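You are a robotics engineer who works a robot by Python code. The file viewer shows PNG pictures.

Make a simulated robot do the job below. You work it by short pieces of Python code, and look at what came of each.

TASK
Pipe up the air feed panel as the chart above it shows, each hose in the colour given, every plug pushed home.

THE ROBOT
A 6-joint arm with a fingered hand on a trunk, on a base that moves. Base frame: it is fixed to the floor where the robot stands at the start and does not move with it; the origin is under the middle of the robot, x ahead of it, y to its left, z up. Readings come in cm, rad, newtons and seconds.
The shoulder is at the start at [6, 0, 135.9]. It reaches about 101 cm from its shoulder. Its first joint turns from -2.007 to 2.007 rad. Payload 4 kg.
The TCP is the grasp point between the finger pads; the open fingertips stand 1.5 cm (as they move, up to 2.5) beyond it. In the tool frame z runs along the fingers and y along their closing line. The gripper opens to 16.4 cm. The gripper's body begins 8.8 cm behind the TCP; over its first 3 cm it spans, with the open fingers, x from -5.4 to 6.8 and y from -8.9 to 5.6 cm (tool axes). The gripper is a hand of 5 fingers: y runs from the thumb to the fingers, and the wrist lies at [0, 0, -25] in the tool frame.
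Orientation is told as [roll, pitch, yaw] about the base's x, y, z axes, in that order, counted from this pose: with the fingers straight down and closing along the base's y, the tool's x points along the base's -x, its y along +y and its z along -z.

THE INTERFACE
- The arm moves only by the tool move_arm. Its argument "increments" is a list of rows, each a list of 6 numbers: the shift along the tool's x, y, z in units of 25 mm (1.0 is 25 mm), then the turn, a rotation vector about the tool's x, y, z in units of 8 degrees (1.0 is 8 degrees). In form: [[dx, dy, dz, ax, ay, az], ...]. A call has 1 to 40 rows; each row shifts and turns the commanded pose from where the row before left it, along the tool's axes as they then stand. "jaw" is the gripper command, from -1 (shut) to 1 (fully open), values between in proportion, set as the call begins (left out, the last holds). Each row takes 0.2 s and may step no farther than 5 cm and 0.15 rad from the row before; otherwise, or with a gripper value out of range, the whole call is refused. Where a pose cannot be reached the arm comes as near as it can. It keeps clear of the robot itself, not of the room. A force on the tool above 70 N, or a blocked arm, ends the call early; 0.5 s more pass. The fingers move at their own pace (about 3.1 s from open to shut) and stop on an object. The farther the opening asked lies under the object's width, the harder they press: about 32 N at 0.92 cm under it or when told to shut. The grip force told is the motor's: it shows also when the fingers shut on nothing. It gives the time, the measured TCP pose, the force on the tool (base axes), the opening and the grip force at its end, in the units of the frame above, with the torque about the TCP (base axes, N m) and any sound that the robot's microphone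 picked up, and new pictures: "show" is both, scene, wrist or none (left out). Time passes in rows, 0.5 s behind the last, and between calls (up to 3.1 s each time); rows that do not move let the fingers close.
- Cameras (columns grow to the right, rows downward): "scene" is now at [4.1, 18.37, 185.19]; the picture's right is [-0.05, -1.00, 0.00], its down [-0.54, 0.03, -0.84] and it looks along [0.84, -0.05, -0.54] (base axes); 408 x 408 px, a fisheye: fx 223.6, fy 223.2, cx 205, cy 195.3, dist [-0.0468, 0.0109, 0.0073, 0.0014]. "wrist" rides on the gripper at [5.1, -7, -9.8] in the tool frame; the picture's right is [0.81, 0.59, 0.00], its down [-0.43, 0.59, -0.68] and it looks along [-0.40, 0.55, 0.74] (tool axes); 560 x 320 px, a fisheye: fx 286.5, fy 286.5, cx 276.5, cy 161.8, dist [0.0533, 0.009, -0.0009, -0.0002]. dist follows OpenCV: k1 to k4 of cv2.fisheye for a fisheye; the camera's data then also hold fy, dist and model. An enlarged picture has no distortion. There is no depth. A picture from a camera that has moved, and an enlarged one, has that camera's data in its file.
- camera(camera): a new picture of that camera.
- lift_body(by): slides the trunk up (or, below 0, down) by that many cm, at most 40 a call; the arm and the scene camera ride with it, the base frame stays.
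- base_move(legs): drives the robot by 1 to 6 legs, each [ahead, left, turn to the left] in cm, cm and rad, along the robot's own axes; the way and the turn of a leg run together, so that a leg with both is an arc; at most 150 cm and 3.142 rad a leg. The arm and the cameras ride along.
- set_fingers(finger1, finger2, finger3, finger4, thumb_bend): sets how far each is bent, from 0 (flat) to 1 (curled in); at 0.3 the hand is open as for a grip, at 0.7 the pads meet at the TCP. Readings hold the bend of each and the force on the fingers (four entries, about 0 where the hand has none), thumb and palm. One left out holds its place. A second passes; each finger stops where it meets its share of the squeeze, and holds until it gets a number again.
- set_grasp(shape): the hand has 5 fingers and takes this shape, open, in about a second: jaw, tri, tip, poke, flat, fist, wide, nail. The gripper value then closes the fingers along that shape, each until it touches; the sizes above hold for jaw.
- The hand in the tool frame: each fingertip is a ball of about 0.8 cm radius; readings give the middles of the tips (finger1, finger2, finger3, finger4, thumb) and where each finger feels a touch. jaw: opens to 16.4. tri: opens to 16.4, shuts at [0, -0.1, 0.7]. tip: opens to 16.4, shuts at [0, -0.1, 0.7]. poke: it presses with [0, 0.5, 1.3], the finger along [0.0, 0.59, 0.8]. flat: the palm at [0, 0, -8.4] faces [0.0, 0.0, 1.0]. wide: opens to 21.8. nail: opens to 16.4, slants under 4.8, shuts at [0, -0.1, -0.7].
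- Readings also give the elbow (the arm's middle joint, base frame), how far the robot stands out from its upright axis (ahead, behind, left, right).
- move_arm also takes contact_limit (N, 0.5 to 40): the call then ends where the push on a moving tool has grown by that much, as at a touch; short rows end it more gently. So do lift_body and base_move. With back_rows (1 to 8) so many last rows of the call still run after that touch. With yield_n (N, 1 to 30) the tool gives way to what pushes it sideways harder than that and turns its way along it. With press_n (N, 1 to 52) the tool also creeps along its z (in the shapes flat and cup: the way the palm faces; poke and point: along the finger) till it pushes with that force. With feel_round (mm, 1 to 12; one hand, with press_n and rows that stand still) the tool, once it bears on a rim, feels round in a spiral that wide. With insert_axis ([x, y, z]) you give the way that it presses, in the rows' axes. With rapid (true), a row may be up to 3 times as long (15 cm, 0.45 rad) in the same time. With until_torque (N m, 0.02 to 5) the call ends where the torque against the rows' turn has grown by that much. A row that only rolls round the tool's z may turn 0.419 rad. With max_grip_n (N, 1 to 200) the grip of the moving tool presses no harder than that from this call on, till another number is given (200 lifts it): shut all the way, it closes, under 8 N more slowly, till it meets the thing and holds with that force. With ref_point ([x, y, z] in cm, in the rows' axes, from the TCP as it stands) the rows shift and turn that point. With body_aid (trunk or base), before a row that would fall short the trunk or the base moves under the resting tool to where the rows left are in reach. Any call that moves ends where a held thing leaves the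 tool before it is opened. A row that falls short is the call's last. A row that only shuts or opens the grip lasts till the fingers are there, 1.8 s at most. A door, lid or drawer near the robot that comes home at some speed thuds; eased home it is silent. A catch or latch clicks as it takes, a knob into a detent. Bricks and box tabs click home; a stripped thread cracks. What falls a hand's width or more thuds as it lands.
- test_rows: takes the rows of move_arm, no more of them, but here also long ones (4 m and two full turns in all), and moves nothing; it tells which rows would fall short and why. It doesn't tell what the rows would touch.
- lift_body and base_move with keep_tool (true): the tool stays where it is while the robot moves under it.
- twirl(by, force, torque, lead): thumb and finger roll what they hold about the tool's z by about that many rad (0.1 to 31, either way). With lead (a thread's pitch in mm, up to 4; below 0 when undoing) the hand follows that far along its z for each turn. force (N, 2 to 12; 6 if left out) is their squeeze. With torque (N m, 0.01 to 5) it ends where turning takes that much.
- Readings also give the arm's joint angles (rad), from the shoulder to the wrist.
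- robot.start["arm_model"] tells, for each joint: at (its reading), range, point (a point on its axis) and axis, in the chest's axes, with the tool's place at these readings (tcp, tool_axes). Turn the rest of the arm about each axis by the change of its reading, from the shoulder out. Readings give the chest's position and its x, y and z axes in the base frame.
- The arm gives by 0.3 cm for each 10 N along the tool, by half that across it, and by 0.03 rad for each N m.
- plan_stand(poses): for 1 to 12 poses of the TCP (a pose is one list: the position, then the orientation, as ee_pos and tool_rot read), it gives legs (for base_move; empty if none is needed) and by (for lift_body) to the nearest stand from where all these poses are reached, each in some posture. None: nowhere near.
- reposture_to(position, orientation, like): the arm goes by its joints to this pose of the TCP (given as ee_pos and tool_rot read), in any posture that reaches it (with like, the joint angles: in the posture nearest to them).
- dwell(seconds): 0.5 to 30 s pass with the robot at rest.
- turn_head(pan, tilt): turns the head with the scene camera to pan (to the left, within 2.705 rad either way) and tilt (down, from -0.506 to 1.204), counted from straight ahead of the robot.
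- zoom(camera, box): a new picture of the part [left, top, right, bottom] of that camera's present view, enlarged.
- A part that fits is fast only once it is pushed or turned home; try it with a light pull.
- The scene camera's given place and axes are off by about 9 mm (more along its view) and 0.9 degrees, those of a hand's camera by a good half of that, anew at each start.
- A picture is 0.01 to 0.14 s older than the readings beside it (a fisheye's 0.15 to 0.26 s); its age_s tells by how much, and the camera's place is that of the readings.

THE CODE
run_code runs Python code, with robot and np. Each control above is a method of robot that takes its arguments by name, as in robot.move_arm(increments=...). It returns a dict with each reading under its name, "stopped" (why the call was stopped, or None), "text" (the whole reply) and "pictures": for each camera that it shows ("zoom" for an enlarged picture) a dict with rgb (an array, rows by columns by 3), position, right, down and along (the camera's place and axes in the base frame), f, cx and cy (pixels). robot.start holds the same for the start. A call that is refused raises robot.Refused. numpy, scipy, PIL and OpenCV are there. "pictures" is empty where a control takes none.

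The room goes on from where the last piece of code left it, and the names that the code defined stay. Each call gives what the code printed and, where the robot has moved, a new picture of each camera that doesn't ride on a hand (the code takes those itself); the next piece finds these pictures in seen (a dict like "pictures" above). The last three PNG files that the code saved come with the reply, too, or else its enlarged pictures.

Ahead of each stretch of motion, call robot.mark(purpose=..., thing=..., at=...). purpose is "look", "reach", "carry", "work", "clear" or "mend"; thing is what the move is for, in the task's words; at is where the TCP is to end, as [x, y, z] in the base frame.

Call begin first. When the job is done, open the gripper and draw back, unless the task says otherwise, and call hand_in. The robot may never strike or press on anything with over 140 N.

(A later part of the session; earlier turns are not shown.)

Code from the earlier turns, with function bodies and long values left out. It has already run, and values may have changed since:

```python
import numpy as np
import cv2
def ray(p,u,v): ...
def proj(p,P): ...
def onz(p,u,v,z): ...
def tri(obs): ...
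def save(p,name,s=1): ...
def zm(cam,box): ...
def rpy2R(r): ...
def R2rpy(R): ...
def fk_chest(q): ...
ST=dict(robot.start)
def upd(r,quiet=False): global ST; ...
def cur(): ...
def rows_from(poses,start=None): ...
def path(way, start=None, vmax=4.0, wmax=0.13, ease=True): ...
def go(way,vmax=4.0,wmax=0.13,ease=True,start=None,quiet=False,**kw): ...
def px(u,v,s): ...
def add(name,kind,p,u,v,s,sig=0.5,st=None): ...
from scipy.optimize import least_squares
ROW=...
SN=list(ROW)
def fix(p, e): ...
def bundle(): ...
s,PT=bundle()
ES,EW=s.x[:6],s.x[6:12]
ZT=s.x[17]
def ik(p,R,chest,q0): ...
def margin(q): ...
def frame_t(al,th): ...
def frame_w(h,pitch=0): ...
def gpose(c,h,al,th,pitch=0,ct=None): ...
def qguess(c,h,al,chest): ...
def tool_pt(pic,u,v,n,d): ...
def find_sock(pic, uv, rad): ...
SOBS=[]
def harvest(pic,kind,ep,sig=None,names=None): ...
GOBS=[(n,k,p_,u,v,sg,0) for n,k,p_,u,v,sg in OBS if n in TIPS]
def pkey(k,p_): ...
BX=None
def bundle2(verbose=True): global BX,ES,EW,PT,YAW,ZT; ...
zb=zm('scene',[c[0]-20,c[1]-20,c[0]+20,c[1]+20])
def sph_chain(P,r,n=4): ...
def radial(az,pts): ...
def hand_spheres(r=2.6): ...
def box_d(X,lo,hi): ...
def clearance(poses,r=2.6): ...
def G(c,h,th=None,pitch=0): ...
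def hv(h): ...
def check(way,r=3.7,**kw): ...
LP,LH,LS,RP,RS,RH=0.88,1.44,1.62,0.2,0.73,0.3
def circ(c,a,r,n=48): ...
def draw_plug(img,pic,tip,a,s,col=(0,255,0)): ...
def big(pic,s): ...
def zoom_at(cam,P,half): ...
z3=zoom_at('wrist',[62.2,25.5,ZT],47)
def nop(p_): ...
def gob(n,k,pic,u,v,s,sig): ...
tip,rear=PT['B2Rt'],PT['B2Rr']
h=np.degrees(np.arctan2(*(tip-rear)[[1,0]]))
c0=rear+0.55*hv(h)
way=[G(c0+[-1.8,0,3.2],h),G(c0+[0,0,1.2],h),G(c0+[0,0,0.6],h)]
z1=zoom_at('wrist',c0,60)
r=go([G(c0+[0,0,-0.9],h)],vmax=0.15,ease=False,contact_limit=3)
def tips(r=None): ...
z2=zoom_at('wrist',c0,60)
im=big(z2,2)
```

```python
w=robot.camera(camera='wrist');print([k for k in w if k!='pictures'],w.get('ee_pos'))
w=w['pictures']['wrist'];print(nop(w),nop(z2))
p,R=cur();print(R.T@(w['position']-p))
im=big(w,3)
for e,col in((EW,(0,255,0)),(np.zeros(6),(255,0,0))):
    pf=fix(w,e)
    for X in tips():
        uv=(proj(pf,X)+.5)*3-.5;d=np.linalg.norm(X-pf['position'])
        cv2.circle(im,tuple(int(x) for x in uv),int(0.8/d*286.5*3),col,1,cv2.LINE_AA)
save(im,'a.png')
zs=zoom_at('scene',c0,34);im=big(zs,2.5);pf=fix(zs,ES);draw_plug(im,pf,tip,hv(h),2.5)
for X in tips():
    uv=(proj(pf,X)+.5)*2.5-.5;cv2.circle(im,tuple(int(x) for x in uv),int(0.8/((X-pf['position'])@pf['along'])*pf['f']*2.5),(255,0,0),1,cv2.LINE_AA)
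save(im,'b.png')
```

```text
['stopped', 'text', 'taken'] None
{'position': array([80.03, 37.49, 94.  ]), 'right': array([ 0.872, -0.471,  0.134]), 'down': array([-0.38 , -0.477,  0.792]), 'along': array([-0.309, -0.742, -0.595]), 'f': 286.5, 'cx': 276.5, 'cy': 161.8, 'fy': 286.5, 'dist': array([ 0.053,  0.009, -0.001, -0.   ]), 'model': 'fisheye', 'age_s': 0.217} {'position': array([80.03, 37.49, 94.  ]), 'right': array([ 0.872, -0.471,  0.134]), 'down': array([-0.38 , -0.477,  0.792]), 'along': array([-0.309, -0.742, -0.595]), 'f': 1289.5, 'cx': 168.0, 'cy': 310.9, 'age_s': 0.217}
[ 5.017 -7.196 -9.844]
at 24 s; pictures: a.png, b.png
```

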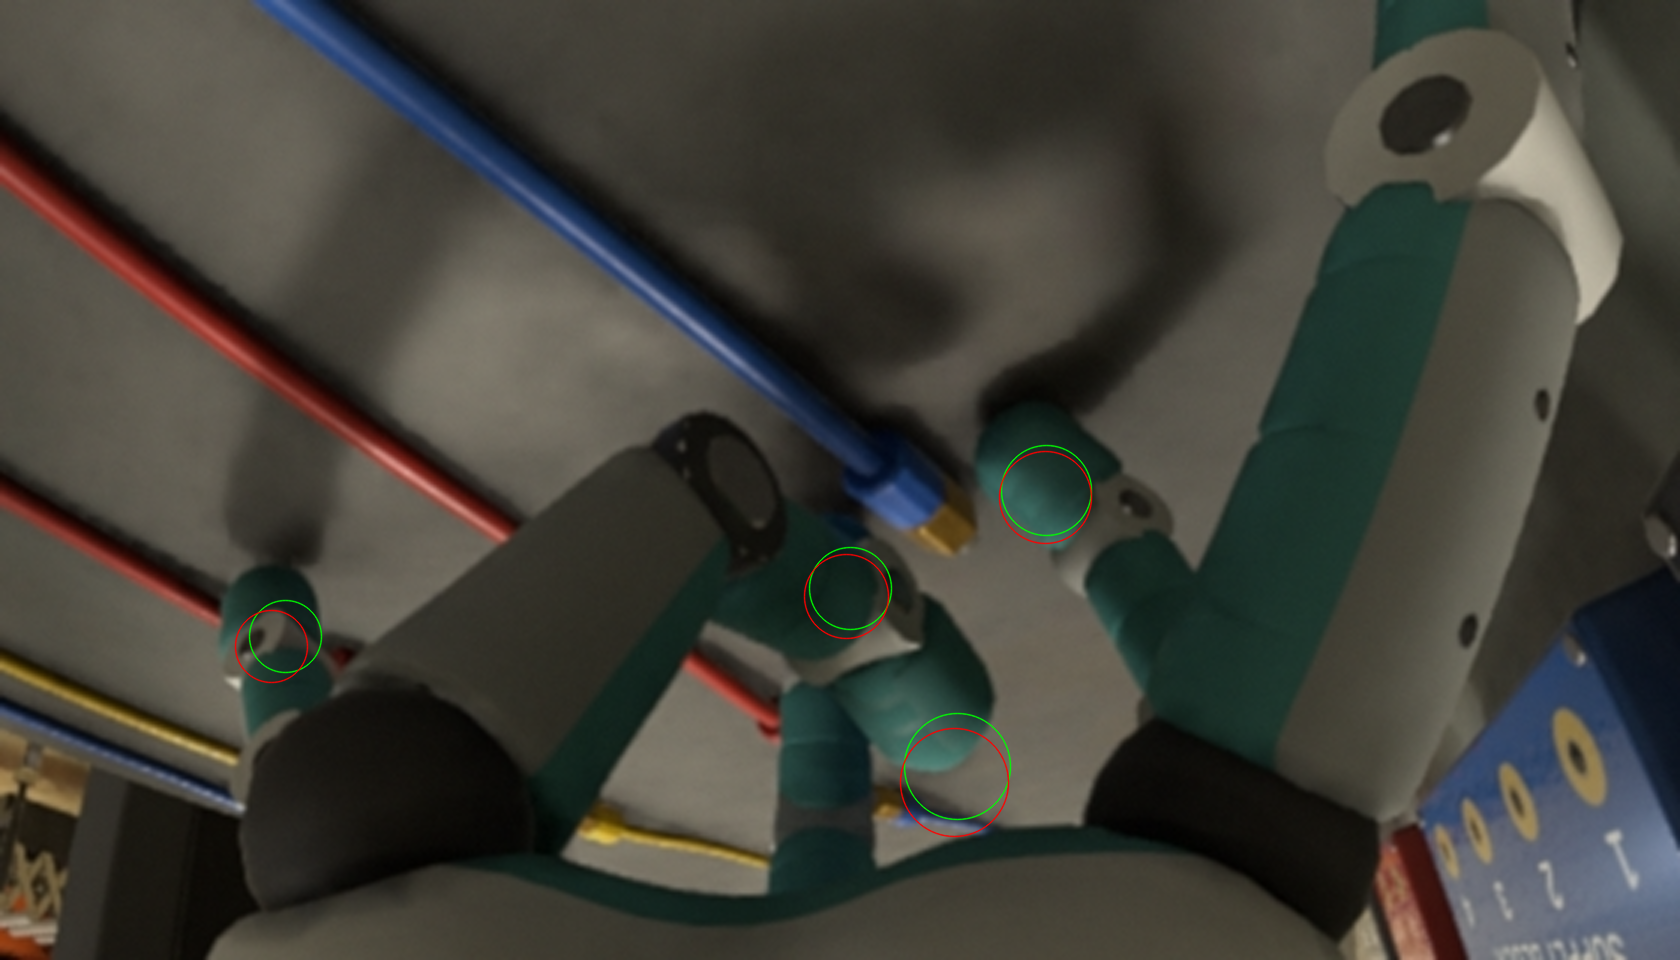

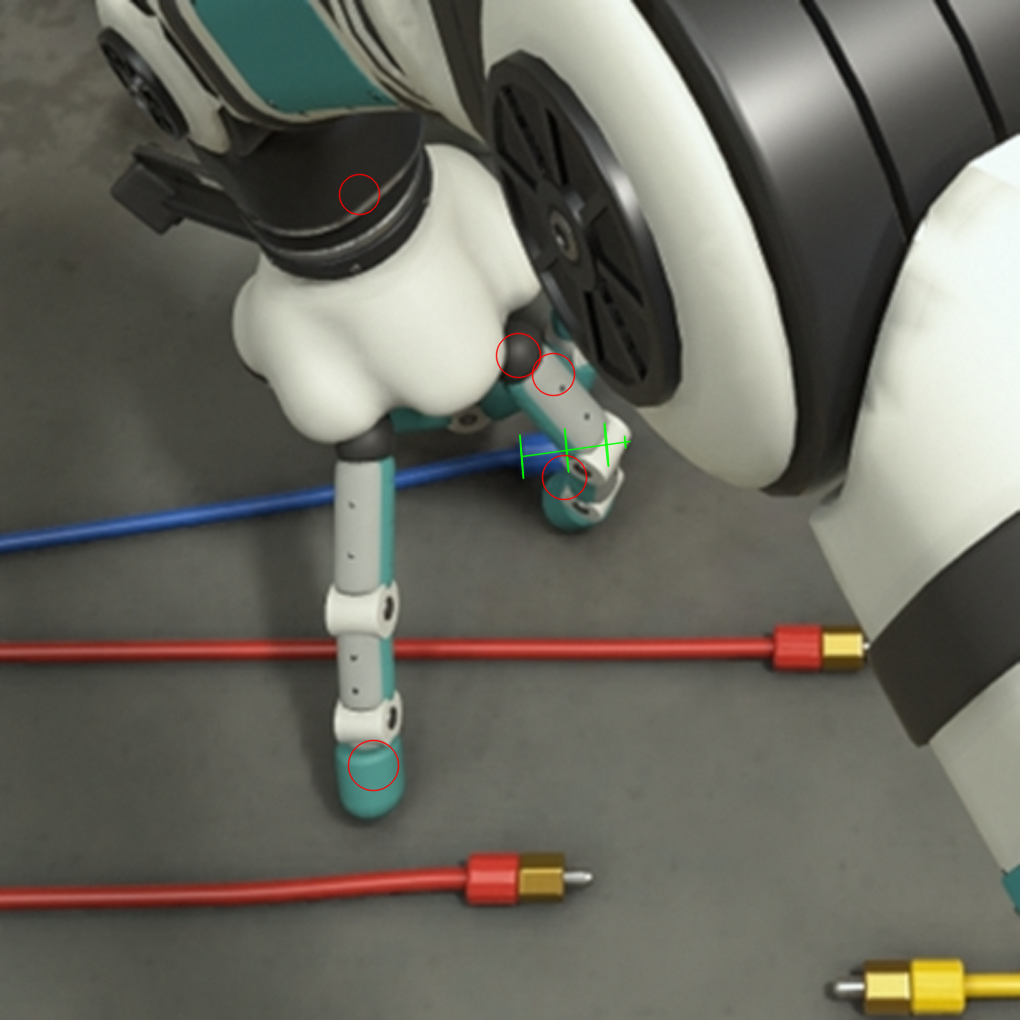

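```python
KOBS=[];T=tips()
for i,(u,v) in((1,(1037,460)),(3,(270,612)),(4,(937,712))): KOBS.append((T[i],'w',nop(w),*px(u,v,3),3.0))
for i,(u,v) in((3,(370,785)),(2,(572,502))): KOBS.append((T[i],'s',nop(zs),*px(u,v,2.5),2.5))
ZC=[(85.97,0.15)]
gob('B2Rr','w',z2,470,548,2,2);gob('B2Rt','w',z2,765,805,2,3)
zz=zoom_at('wrist',(PT['S1']+PT['S2'])/2,47);print(harvest(zz,'w',1,0.7,['S1','S2','S3','S4']))
zz2=zoom_at('scene',PT['DTin'],34);print(harvest(zz2,'s',1,0.3))
def bundle2(verbose=True):
    global ES,EW,PT,YAW,ZT,BX
    obs=SOBS+GOBS; keys=sorted(set(pkey(o[1],o[2]) for o in obs+KOBS)); free=sorted(set(o[0] for o in GOBS))
    groups={}
    for o in obs: groups.setdefault((pkey(o[1],o[2]),o[2]['f'],o[2]['cx'],o[2]['cy']),[]).append(o)
    nf=len(free);b0=41+3*nf
    def pts(x):
        x0,yaw,z0,z1,z2,zt=x[12:18];P={}
        for i,n in enumerate(SN): y=x[18+i];P[n]=np.array([x0-np.tan(yaw)*y,y,[z0,z1,z2][ROW[n]]])
        for i,n in enumerate(free): P[n]=x[41+3*i:44+3*i]
        return P
    def res(x):
        P=pts(x);r=[]
        for g,oo in groups.items():
            k=oo[0][1];j=keys.index(g[0]);e=(x[:6] if k=='s' else x[6:12])+x[b0+6*j:b0+6*j+6]
            X=np.array([P[o[0]] for o in oo])
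            if oo[0][6]==0: X=X+np.c_[x[38]-x[40]*X[:,1],x[39]+x[40]*X[:,0],0*X[:,0]]
            r.append(((proj(fix(oo[0][2],e),X)-np.array([o[3:5] for o in oo]))/np.array([[o[5]] for o in oo])).ravel())
        for X,k,pp,u,v,sg in KOBS:
            j=keys.index(pkey(k,pp));r.append((proj(fix(pp,(x[:6] if k=='s' else x[6:12])+x[b0+6*j:b0+6*j+6]),X)-[u,v])/sg)
        r+=[x[:3]/0.012,x[3:6]/0.8,x[6:9]/0.007,x[9:12]/0.5,x[38:40]/0.3,x[40:41]/0.003,(x[b0:].reshape(-1,6)/np.array([.0015]*3+[.08]*3)).ravel()]
        r.append([(P[n][2]-x[17])/0.05 for n in free]+[(x[17]-z_)/s_ for z_,s_ in ZC])
        return np.concatenate(r)
    x=np.r_[ES,EW,PT['AIR'][0]+np.tan(YAW)*PT['AIR'][1],YAW,PT['S1'][2],PT['GO'][2],PT['PUSH'][2],ZT,[PT[n][1] for n in SN],0,0,0,np.concatenate([PT[n] for n in free]),np.zeros(6*len(keys))]
    s=least_squares(res,x,loss='soft_l1',f_scale=2,x_scale='jac');x=s.x;BX=x
    ES,EW,YAW,ZT=x[:6],x[6:12],x[13],x[17];PT.update(pts(x))
    if verbose:
        print('cost',round(s.cost,1),len(s.fun),'ES',ES,'EW',EW,'\npanel',x[12:18],'odo',x[38:41]);print('sd',np.sqrt(np.diag(np.linalg.inv(s.jac.T@s.jac)))[:19])
bundle2()
for X,k,pp,u,v,sg in KOBS: print(k,proj(fix(pp,ES if k=='s' else EW),X)-[u,v])
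tip,rear=PT['B2Rt'],PT['B2Rr'];h=np.degrees(np.arctan2(*(tip-rear)[[1,0]]));print(tip,rear,h,np.linalg.norm(tip-rear))
p,R=cur();print('in tool: rear',R.T@(rear-p),'tip',R.T@(tip-p))
im=big(z2,2);draw_plug(im,fix(z2,EW),tip,hv(h),2);save(im,'a.png');save(zz,'b.png')
```

```text
[('S1', np.float64(-2.5), np.float64(10.9), np.float64(2.54)), ('S2', np.float64(-3.2), np.float64(9.1), np.float64(2.49)), ('S3', np.float64(-3.0), np.float64(7.7), np.float64(2.43)), ('S4', np.float64(-3.0), np.float64(6.3), np.float64(2.42))]
[('RVout', np.float64(0.1), np.float64(0.3), np.float64(1.98)), ('DTin', np.float64(0.4), np.float64(0.2), np.float64(1.96)), ('DTout', np.float64(0.4), np.float64(0.3), np.float64(1.97)), ('HOME', np.float64(0.3), np.float64(0.1), np.float64(1.95))]
cost 41.1 329 ES [-0.008  0.002 -0.015 -1.18   0.74   1.02 ] EW [ 0.003 -0.    -0.004  0.102  0.851 -0.855] 
panel [ 85.994  -0.025  93.814 104.296 114.793  85.813] odo [-0.029  0.107 -0.001]
sd [0.001 0.002 0.002 0.231 0.165 0.213 0.001 0.002 0.002 0.096 0.098 0.131 0.062 0.003 0.1   0.105 0.112 0.101 0.086]
w [-2.735 -2.369]
w [ 6.485 -4.4  ]
w [1.211 0.481]
s [ 3.004 -1.391]
s [-1.275 -3.265]
[76.775 22.299 85.82 ] [76.305 26.17  85.788] -83.08074015431136 3.899073592971329
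in tool: rear [-0.065  1.499  0.55 ] tip [-0.06   5.307  1.389]
at 24 s; pictures: a.png, b.png
```

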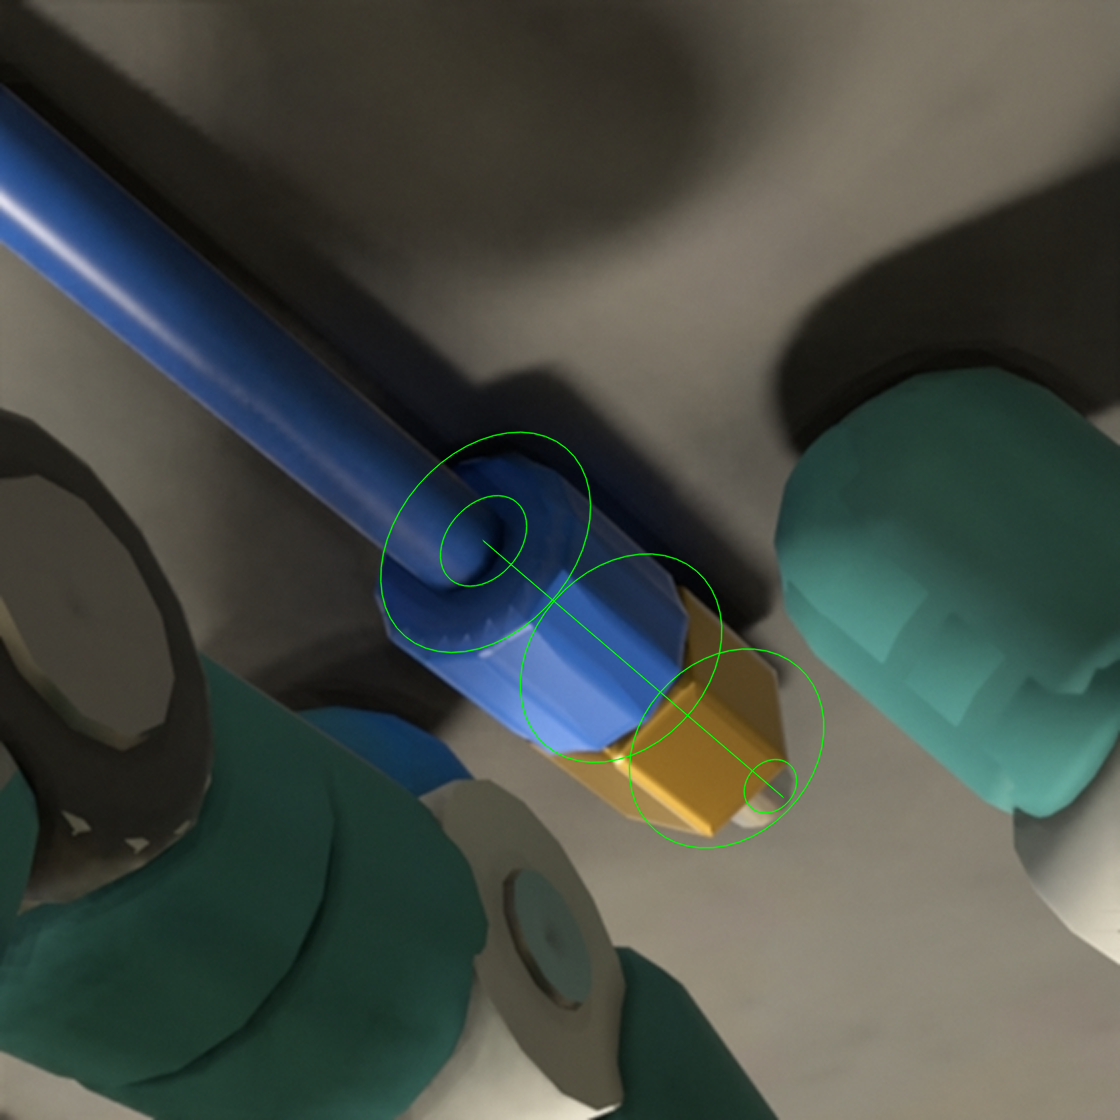

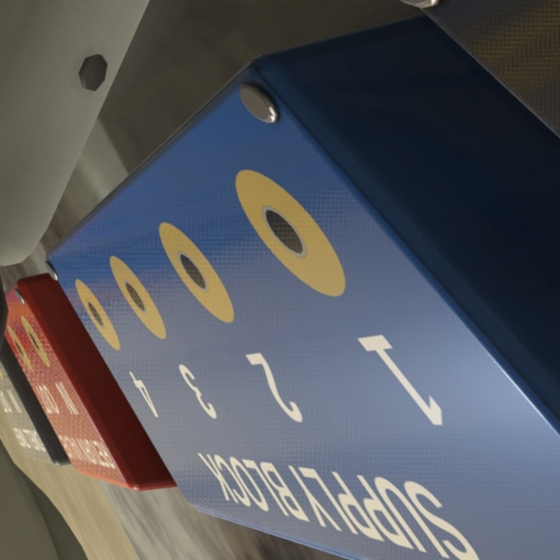

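```python
CMD=cur()
def go(way,vmax=4.0,wmax=0.13,ease=True,quiet=False,still=0,**kw):
    global CMD
    ps=path(way,CMD,vmax,wmax,ease);rows=rows_from(ps,CMD)+[[0.]*6]*still
    assert len(rows)<=40,len(rows)
    r=upd(robot.move_arm(increments=rows,**kw),quiet)
    CMD=cur() if r['stopped'] else ps[-1]
    if not quiet: print('   err',cur()[0]-CMD[0],'ff',r['finger forces'][1:3],[l for l in r['text'].split('\n') if 'sound' in l or 'hear' in l or 'click' in l or 'mean' in l])
    return r
def check(way,r=3.7,**kw):
    ps=path(way,CMD,**kw);print(len(ps),'rows',clearance(ps,r),robot.test_rows(increments=rows_from(ps,CMD))['text'].split('fingertips')[0])
r=go([(CMD[0]+[0,0,0.15]-0.1*hv(h),CMD[1])],ease=False)
r=upd(robot.set_fingers(finger2=0.7,finger3=0.7));print(r['text'])
z2=zoom_at('wrist',rear+1.5*hv(h),60);save(z2,'a.png',2)
```

```text
t 24.4 stop: None pos [76.19, 27.97, 86.24] rot [0.225, 0.004, -3.022] F [-0.2, 0.4, 0.2] T [0.01, 0.01, 0.02] w 11.67 gf 0.0 q [-0.543, 1.054, 0.0, 1.312, -0.267, 0.881, 2.178]
   err [0.022 0.121 0.1  ] ff [0.0, 0.1] []
t 25.7 stop: None pos [76.28, 27.74, 86.69] rot [0.233, 0.002, -3.021] F [-1.5, -2.9, 13.1] T [-0.36, 0.2, 0.01] w 11.67 gf 8.8 q [-0.545, 1.054, 0.0, 1.302, -0.271, 0.899, 2.178]
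clock: 25.7
ee_pos: [76.28, 27.74, 86.69]
tool_rot: [0.233, 0.002, -3.021]
wrist_force: [-1.5, -2.9, 13.1]
mean force: [-0.51, -1.37, 5.72]
torque: [-0.36, 0.2, 0.01]
grip_width: 11.67
gripper_force: 8.8
shape: fingers
bend: [0.02, 0.64, 0.6, 0.0, 1.0]
finger forces: [0.0, 2.6, 14.1, 0.0, 0.0, 0.0]
fingertips: [[11.14, -3.59, -1.09], [1.03, 1.2, 1.04], [-1.39, 1.8, 1.19], [-11.18, -3.65, -1.11], [-0.04, 2.8, -4.08]]
touch: [-, [0.5, 1.23, 1.13], [-1.72, 1.57, 1.9], -, -]
joint angles: [-0.545, 1.054, 0.0, 1.302, -0.271, 0.899, 2.178]
elbow: [48.76, 16.97, 136.98]
trunk travel left (down, up): [-75.7, 23.3]
robot x, y, heading: [14.47, -0.0, 0.008]
stands out: [73.5, 33.2, 40.3, 30.8]
chest position: [14.96, 0.23, 122.95]
chest axes: [[1.0, 0.0045, -0.0009], [-0.0045, 1.0, -0.0015], [0.0009, 0.0015, 1.0]]
head pan, tilt: [-0.052, 0.572]
at 26 s; pictures: scene, a.png
```

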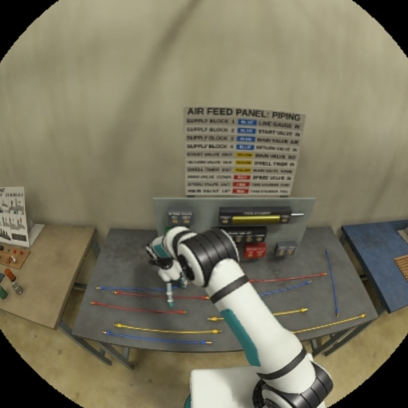

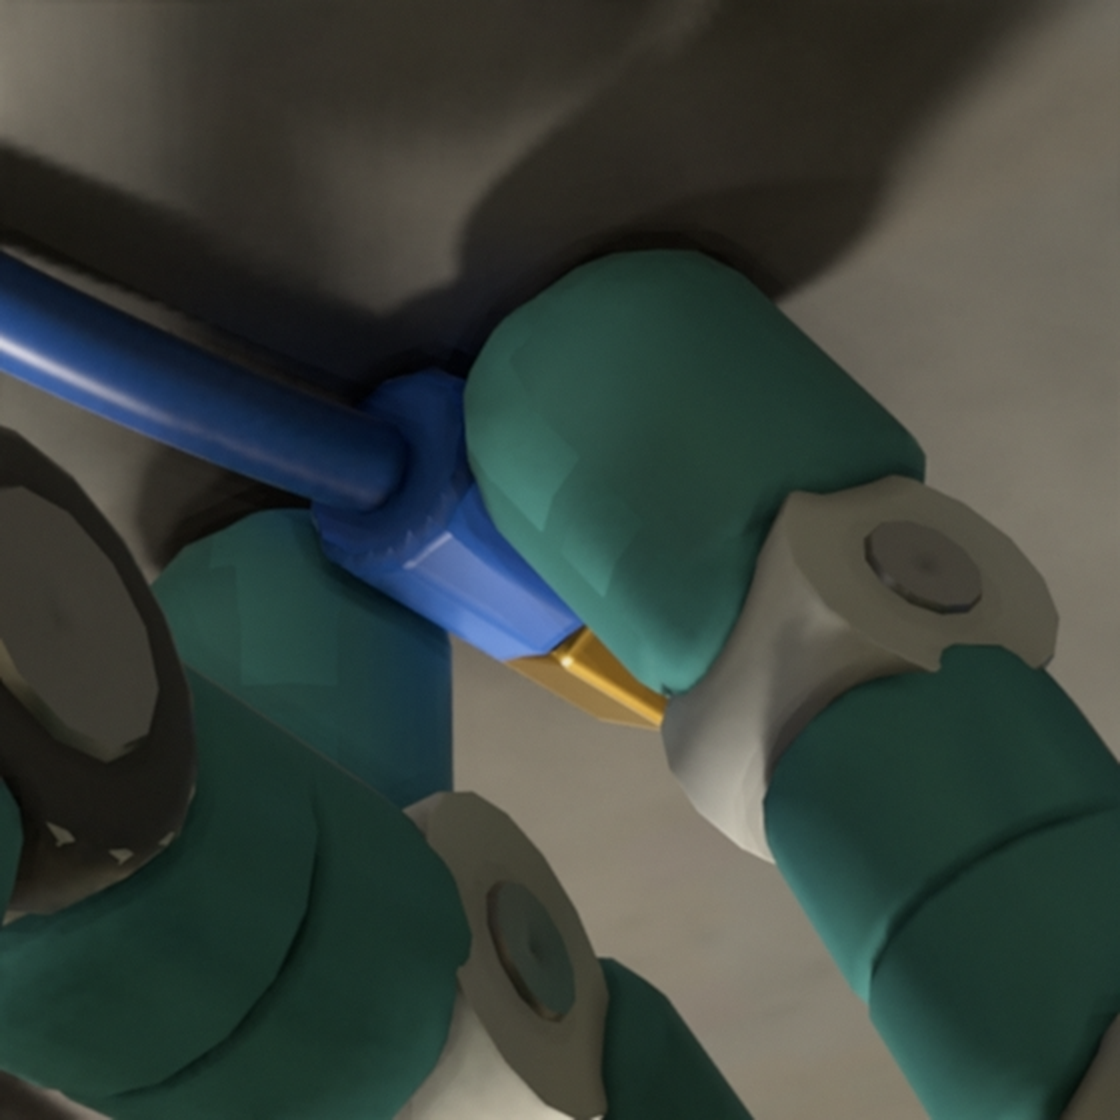

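```python
z2=zoom_at('wrist',rear+1.5*hv(h),60);save(z2,'a.png',1.5);print(nop(z2))
zs=zoom_at('scene',c0,20);save(zs,'b.png',2)
r=upd(robot.dwell(seconds=0.5));print(r['text'])
```

```text
{'position': array([80.19, 37.5 , 94.64]), 'right': array([ 0.873, -0.469,  0.136]), 'down': array([-0.378, -0.473,  0.796]), 'along': array([-0.309, -0.746, -0.59 ]), 'f': 1286.9, 'cx': 160.8, 'cy': 311.4, 'age_s': 0.202}
t 27.4 stop: None pos [76.3, 27.77, 86.65] rot [0.23, 0.002, -3.017] F [0.2, -3.5, 11.9] T [-0.21, 0.13, 0.06] w 11.67 gf 10.0 q [-0.545, 1.054, 0.0, 1.302, -0.269, 0.899, 2.176]
clock: 27.4
ee_pos: [76.3, 27.77, 86.65]
tool_rot: [0.23, 0.002, -3.017]
wrist_force: [0.2, -3.5, 11.9]
mean force: [-0.47, -3.02, 11.37]
torque: [-0.21, 0.13, 0.06]
grip_width: 11.67
gripper_force: 10.0
shape: fingers
bend: [0.02, 0.65, 0.63, 0.0, 1.0]
finger forces: [0.0, 5.8, 12.9, 0.0, 0.0, 0.0]
fingertips: [[11.14, -3.59, -1.09], [1.18, 1.11, 1.02], [-1.31, 1.43, 1.01], [-11.18, -3.65, -1.11], [-0.04, 2.8, -4.08]]
touch: [-, [0.92, 0.97, 1.27], [-1.4, 1.21, 1.73], -, -]
joint angles: [-0.545, 1.054, 0.0, 1.302, -0.269, 0.899, 2.176]
elbow: [48.28, 17.11, 136.86]
trunk travel left (down, up): [-75.7, 23.3]
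robot x, y, heading: [14.47, 0.01, 0.008]
stands out: [73.5, 33.2, 40.3, 30.8]
chest position: [14.98, 0.24, 122.94]
chest axes: [[1.0, 0.0046, -0.001], [-0.0046, 1.0, -0.0015], [0.001, 0.0015, 1.0]]
head pan, tilt: [-0.052, 0.572]
at 27 s; pictures: scene, a.png, b.png
```

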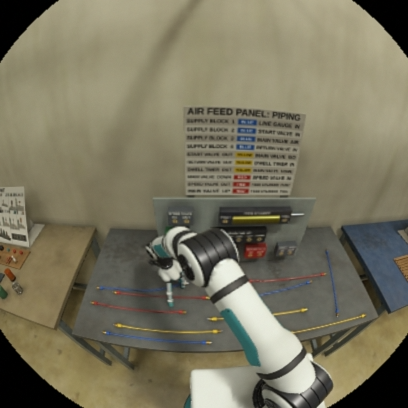

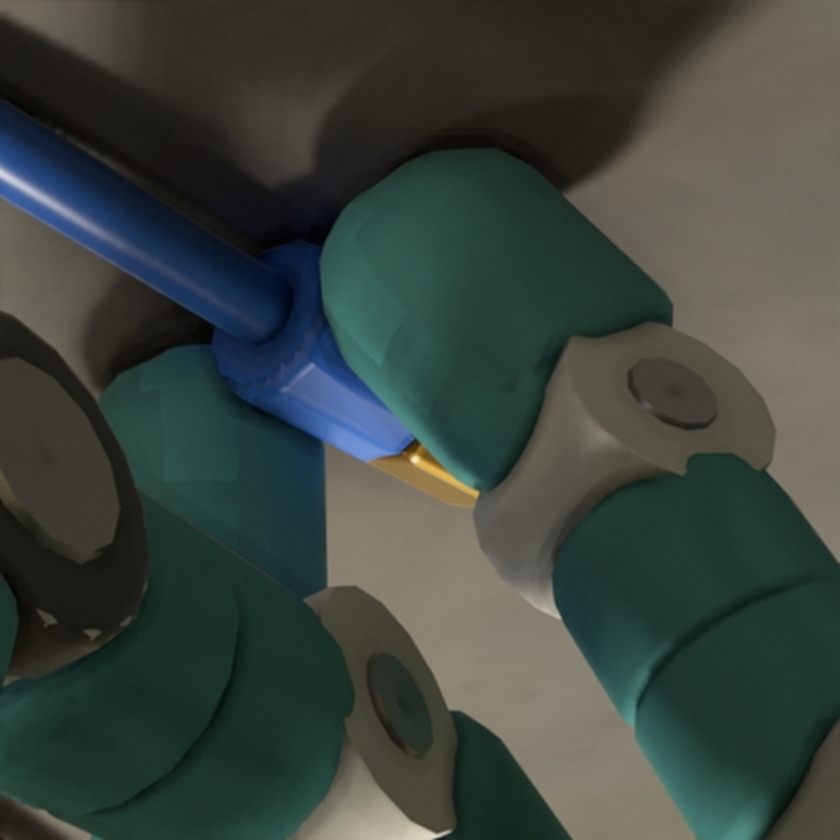

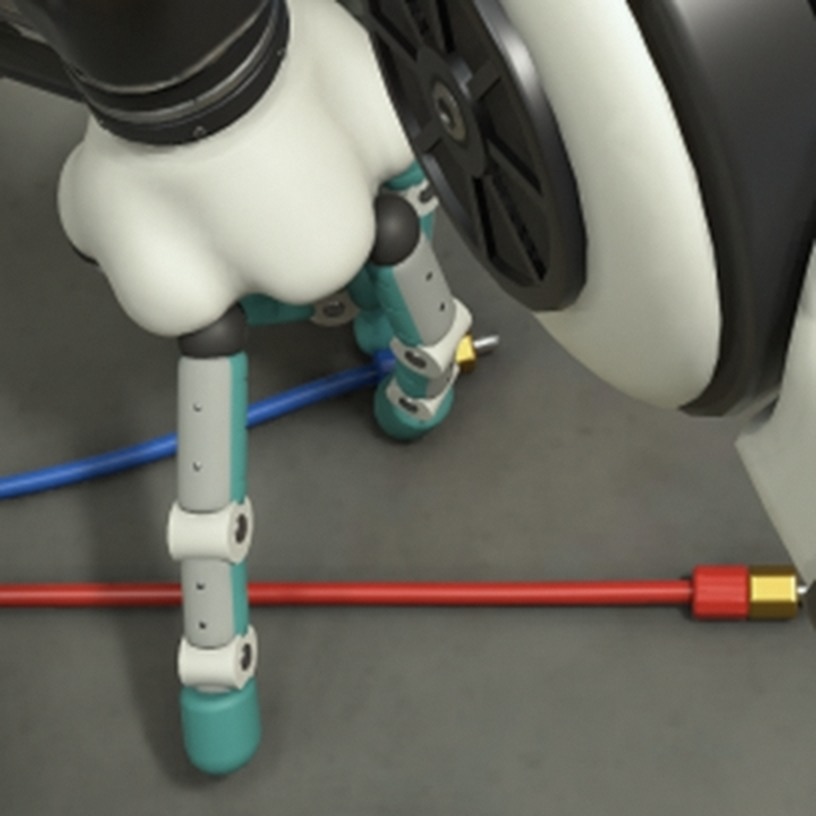

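```python
robot.mark(purpose='carry',thing='blue hose plug',at=[81,20,94])
r=go([G(c0*[1,1,0]+[-0.3,0.3,ZT+1.5],h),G(c0*[1,1,0]+[-1.5,0,ZT+4],h+12)],vmax=1.5,still=2)
print(r['text'][r['text'].find('bend'):r['text'].find('joint angles')])
p,R=cur();pc=p+R@np.array([0,2.5,1])
z2=zoom_at('wrist',pc,60);save(z2,'a.png',1.5)
zs=zoom_at('scene',pc,20);save(zs,'b.png',2)
```

```text
t 28.8 stop: None pos [74.4, 27.7, 90.33] rot [0.231, -0.005, -2.81] F [-0.2, -0.2, -0.5] T [0.01, 0.03, 0.03] w 11.67 gf 3.4 q [-0.562, 0.913, 0.0, 1.466, -0.3, 0.841, 2.014]
   err [0.198 0.157 0.285] ff [3.0, 3.0] ['mean force: [-0.2, -0.2, -0.25]']
bend: [0.02, 0.66, 0.65, 0.0, 1.0]
finger forces: [0.1, 3.0, 3.0, 0.0, 0.0, 0.0]
fingertips: [[11.14, -3.59, -1.09], [1.03, 0.77, 0.96], [-1.47, 0.75, 1.05], [-11.18, -3.65, -1.11], [-0.04, 2.8, -4.08]]
touch: [-, [0.59, 0.75, 0.92], [-0.89, 0.88, 1.09], -, -]
at 29 s; pictures: scene, a.png, b.png
```

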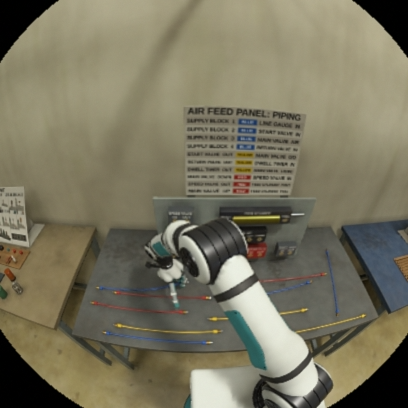

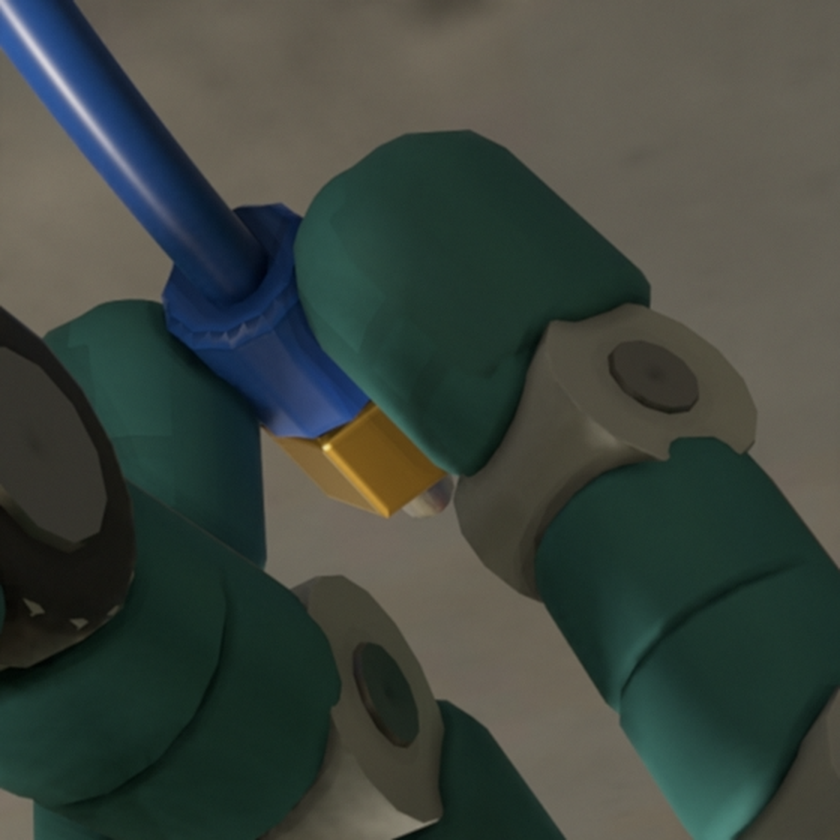

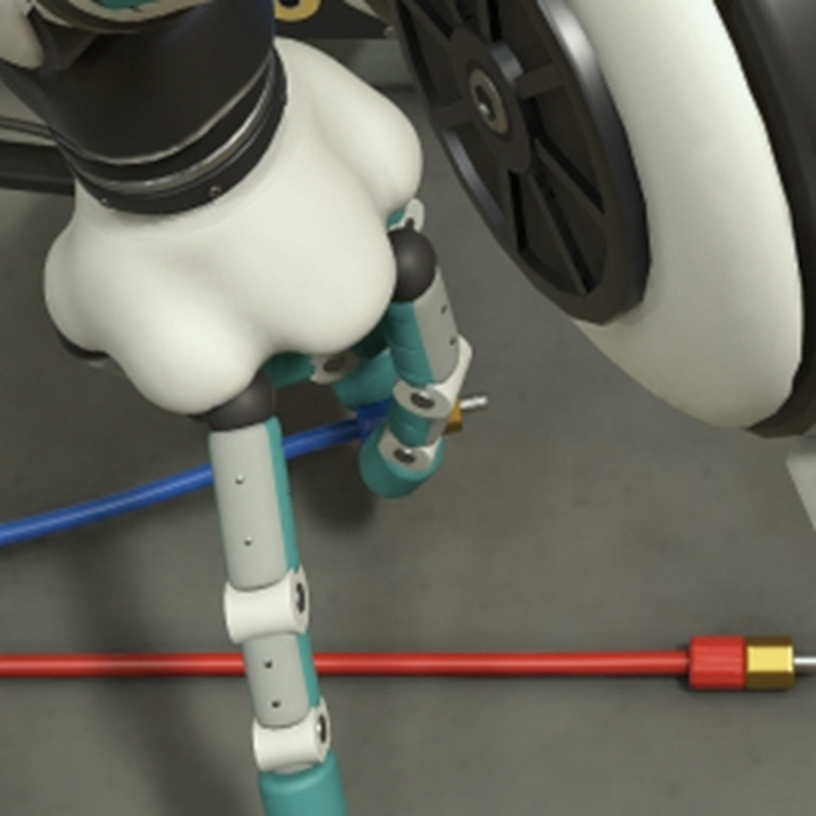

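```python
wf,sf=fix(z2,EW),fix(zs,ES)
A,ea=tri([(wf,*px(236,276,1.5)),(sf,*px(360,427,2))]);B,eb=tri([(wf,*px(432,500,1.5)),(sf,*px(486,401,2))])
print(A,ea,B,eb,np.linalg.norm(B-A));a=(B-A)/np.linalg.norm(B-A)
print('world heading,pitch',np.degrees([np.arctan2(a[1],a[0]),np.arcsin(a[2])]),'tool rear',R.T@(A-p),'tip',R.T@(B-p),'axis',R.T@a)
w=robot.camera(camera='wrist')['pictures']['wrist'];print(nop(w)['position'],z2['position'],R.T@(z2['position']-p))
im=big(z2,2);draw_plug(im,wf,B,a,2);save(im,'a.png')
z3=zoom_at('wrist',pc,47);save(z3,'b.png',2)
```

```text
[74.312 26.981 89.432] [0.016528392503336726, 0.01652839250335656] [75.122 23.265 89.403] [0.05768979731970386, 0.05768979731972743] 3.8029838822908646
world heading,pitch [-77.701  -0.443] tool rear [-0.313  0.428  1.025] tip [-0.756  4.098  1.92 ] axis [-0.117  0.965  0.235]
[76.14 37.92 98.24] [76.14 37.92 98.24] [ 4.933 -7.039 -9.807]
at 29 s; pictures: a.png, b.png
```

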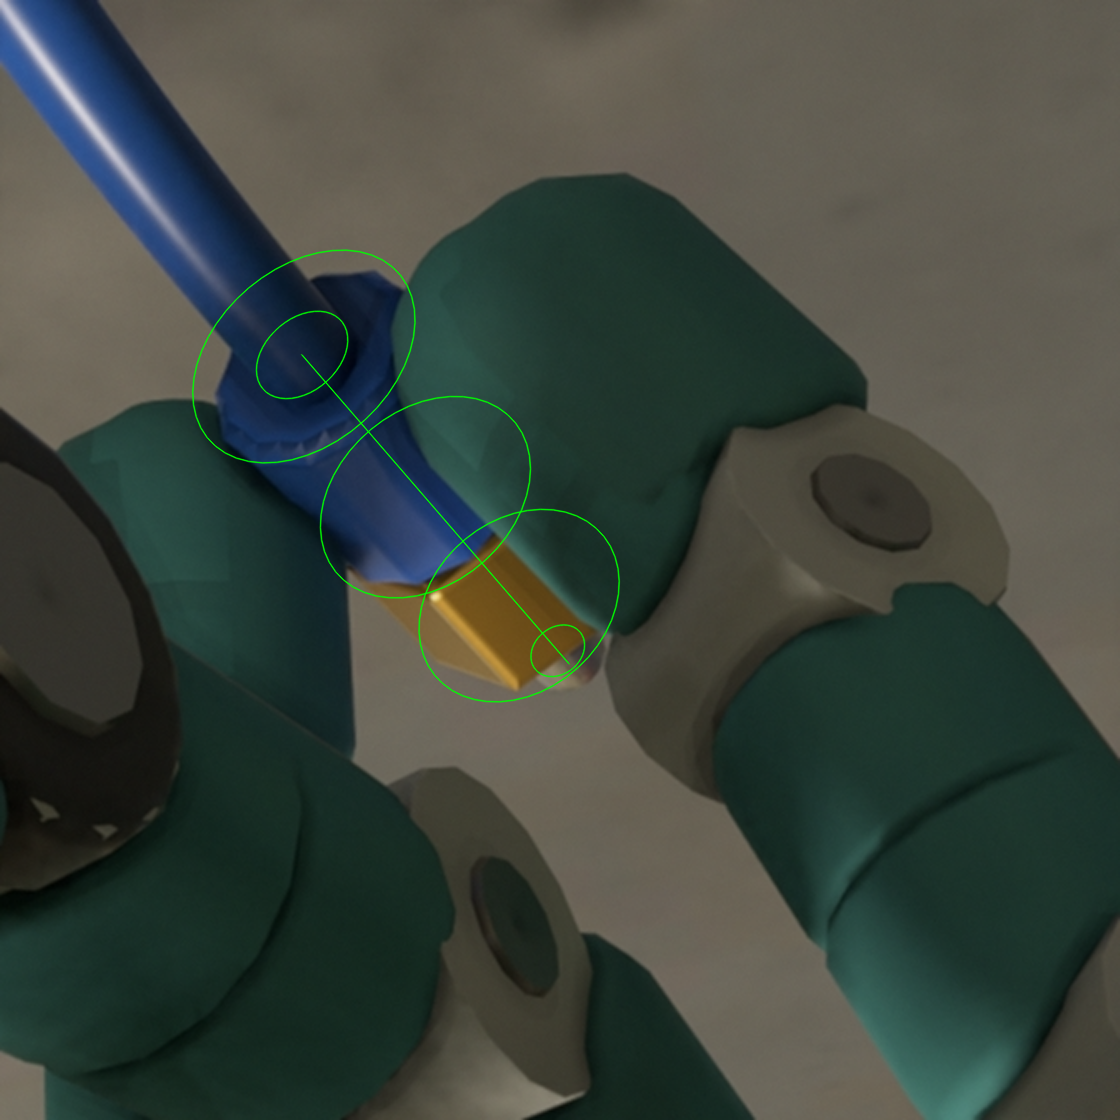

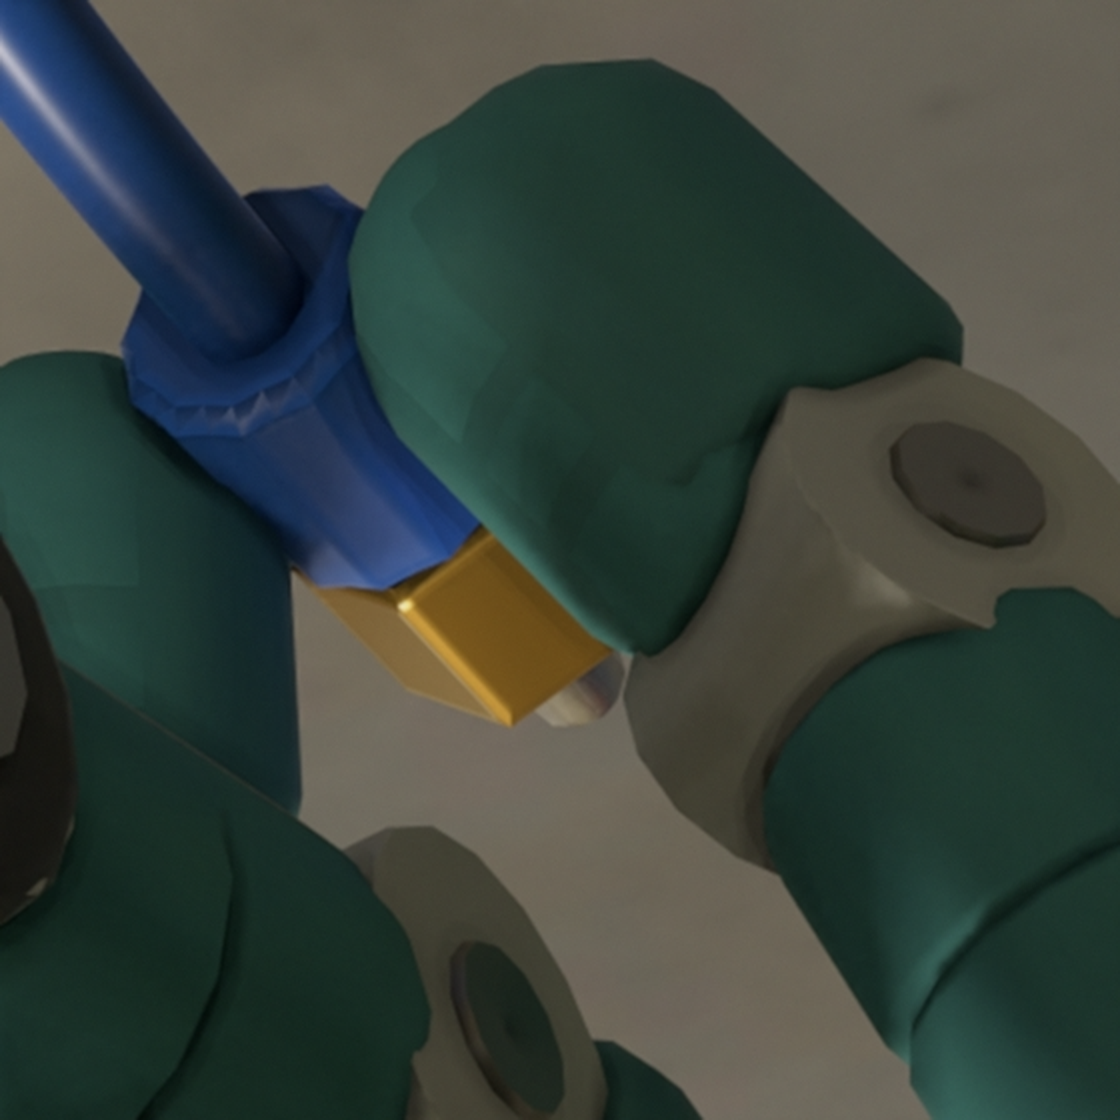

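```python
TIP_T=R.T@(B-p);AX_T=R.T@a
def GP(tipw,h=None,pitch=0):
    h=np.degrees(YAW) if h is None else h
    l=np.array([1.,0,0]);l=l-AX_T*(l@AX_T);l/=np.linalg.norm(l)   # tool x stays level
    Ft=np.array([AX_T,np.cross(l,AX_T),l]).T;R=frame_w(h,pitch)@Ft.T
    return np.array(tipw,float)-R@TIP_T,R
def NX(): return hv(np.degrees(YAW))
def before(s,d,dz=0,dy=0): return PT[s]-d*NX()+[0,dy,dz]
way=[GP(before('S1',6.5,0.5,1.5),-35),GP(before('S1',2.0))]
print(way[-1][1]);check(way,r=1.5,vmax=2.5,wmax=0.11)
robot.mark(purpose='carry',thing='blue hose plug',at=list(way[-1][0]))
r=go(way,vmax=2.5,wmax=0.11,still=2)
print(r['fingertips'][1:3])
p,R=cur();z2=zoom_at('wrist',p+R@TIP_T,70);wf=fix(z2,EW);im=big(z2,2);draw_plug(im,wf,p+R@TIP_T,R@AX_T,2)
def draw_sock(im,pf,s,names=None):
    for n in names or SN:
        for rr in(0.95,0.28):
            X=circ(PT[n],NX(),rr)
            if ((X-pf['position'])@pf['along']).min()<1: continue
            uv=(proj(pf,X)+.5)*s-.5
            if np.abs(uv).max()<5000: cv2.polylines(im,[np.round(uv*16).astype(np.int32)],True,(255,0,255),1,cv2.LINE_AA,4)
draw_sock(im,wf,2);save(im,'a.png')
w=robot.camera(camera='wrist')['pictures']['wrist'];save(w,'b.png',2)
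zs=zoom_at('scene',p,45);save(zs,'c.png',2)
```

```text
[[-0.092  0.967  0.236]
 [ 0.996  0.089  0.022]
 [-0.     0.237 -0.971]]
14 rows {'table': (4.31, 'f3', 0), 'panel': (5.74, 'f3', 13), 'blocks': (2.34, 'f3', 13)} every row is in reach

t 32.8 stop: stopped in row 16: the held thing left the tool; the commanded pose is now the measured one pos [79.8, 20.83, 94.62] rot [0.239, -0.004, -1.479] F [-0.3, 0.4, 0.2] T [-0.01, -0.03, -0.01] w 11.67 gf 0.0 q [-0.36, 0.737, 0.0, 1.669, -0.138, 0.51, 0.384]
   err [0. 0. 0.] ff [0.0, 0.0] ['mean force: [-0.25, 0.23, -0.58]', 'heard: thud']
[[0.57, 0.27, 0.51], [-0.59, -0.22, 0.54]]
at 33 s; pictures: scene, a.png, b.png, c.png
```

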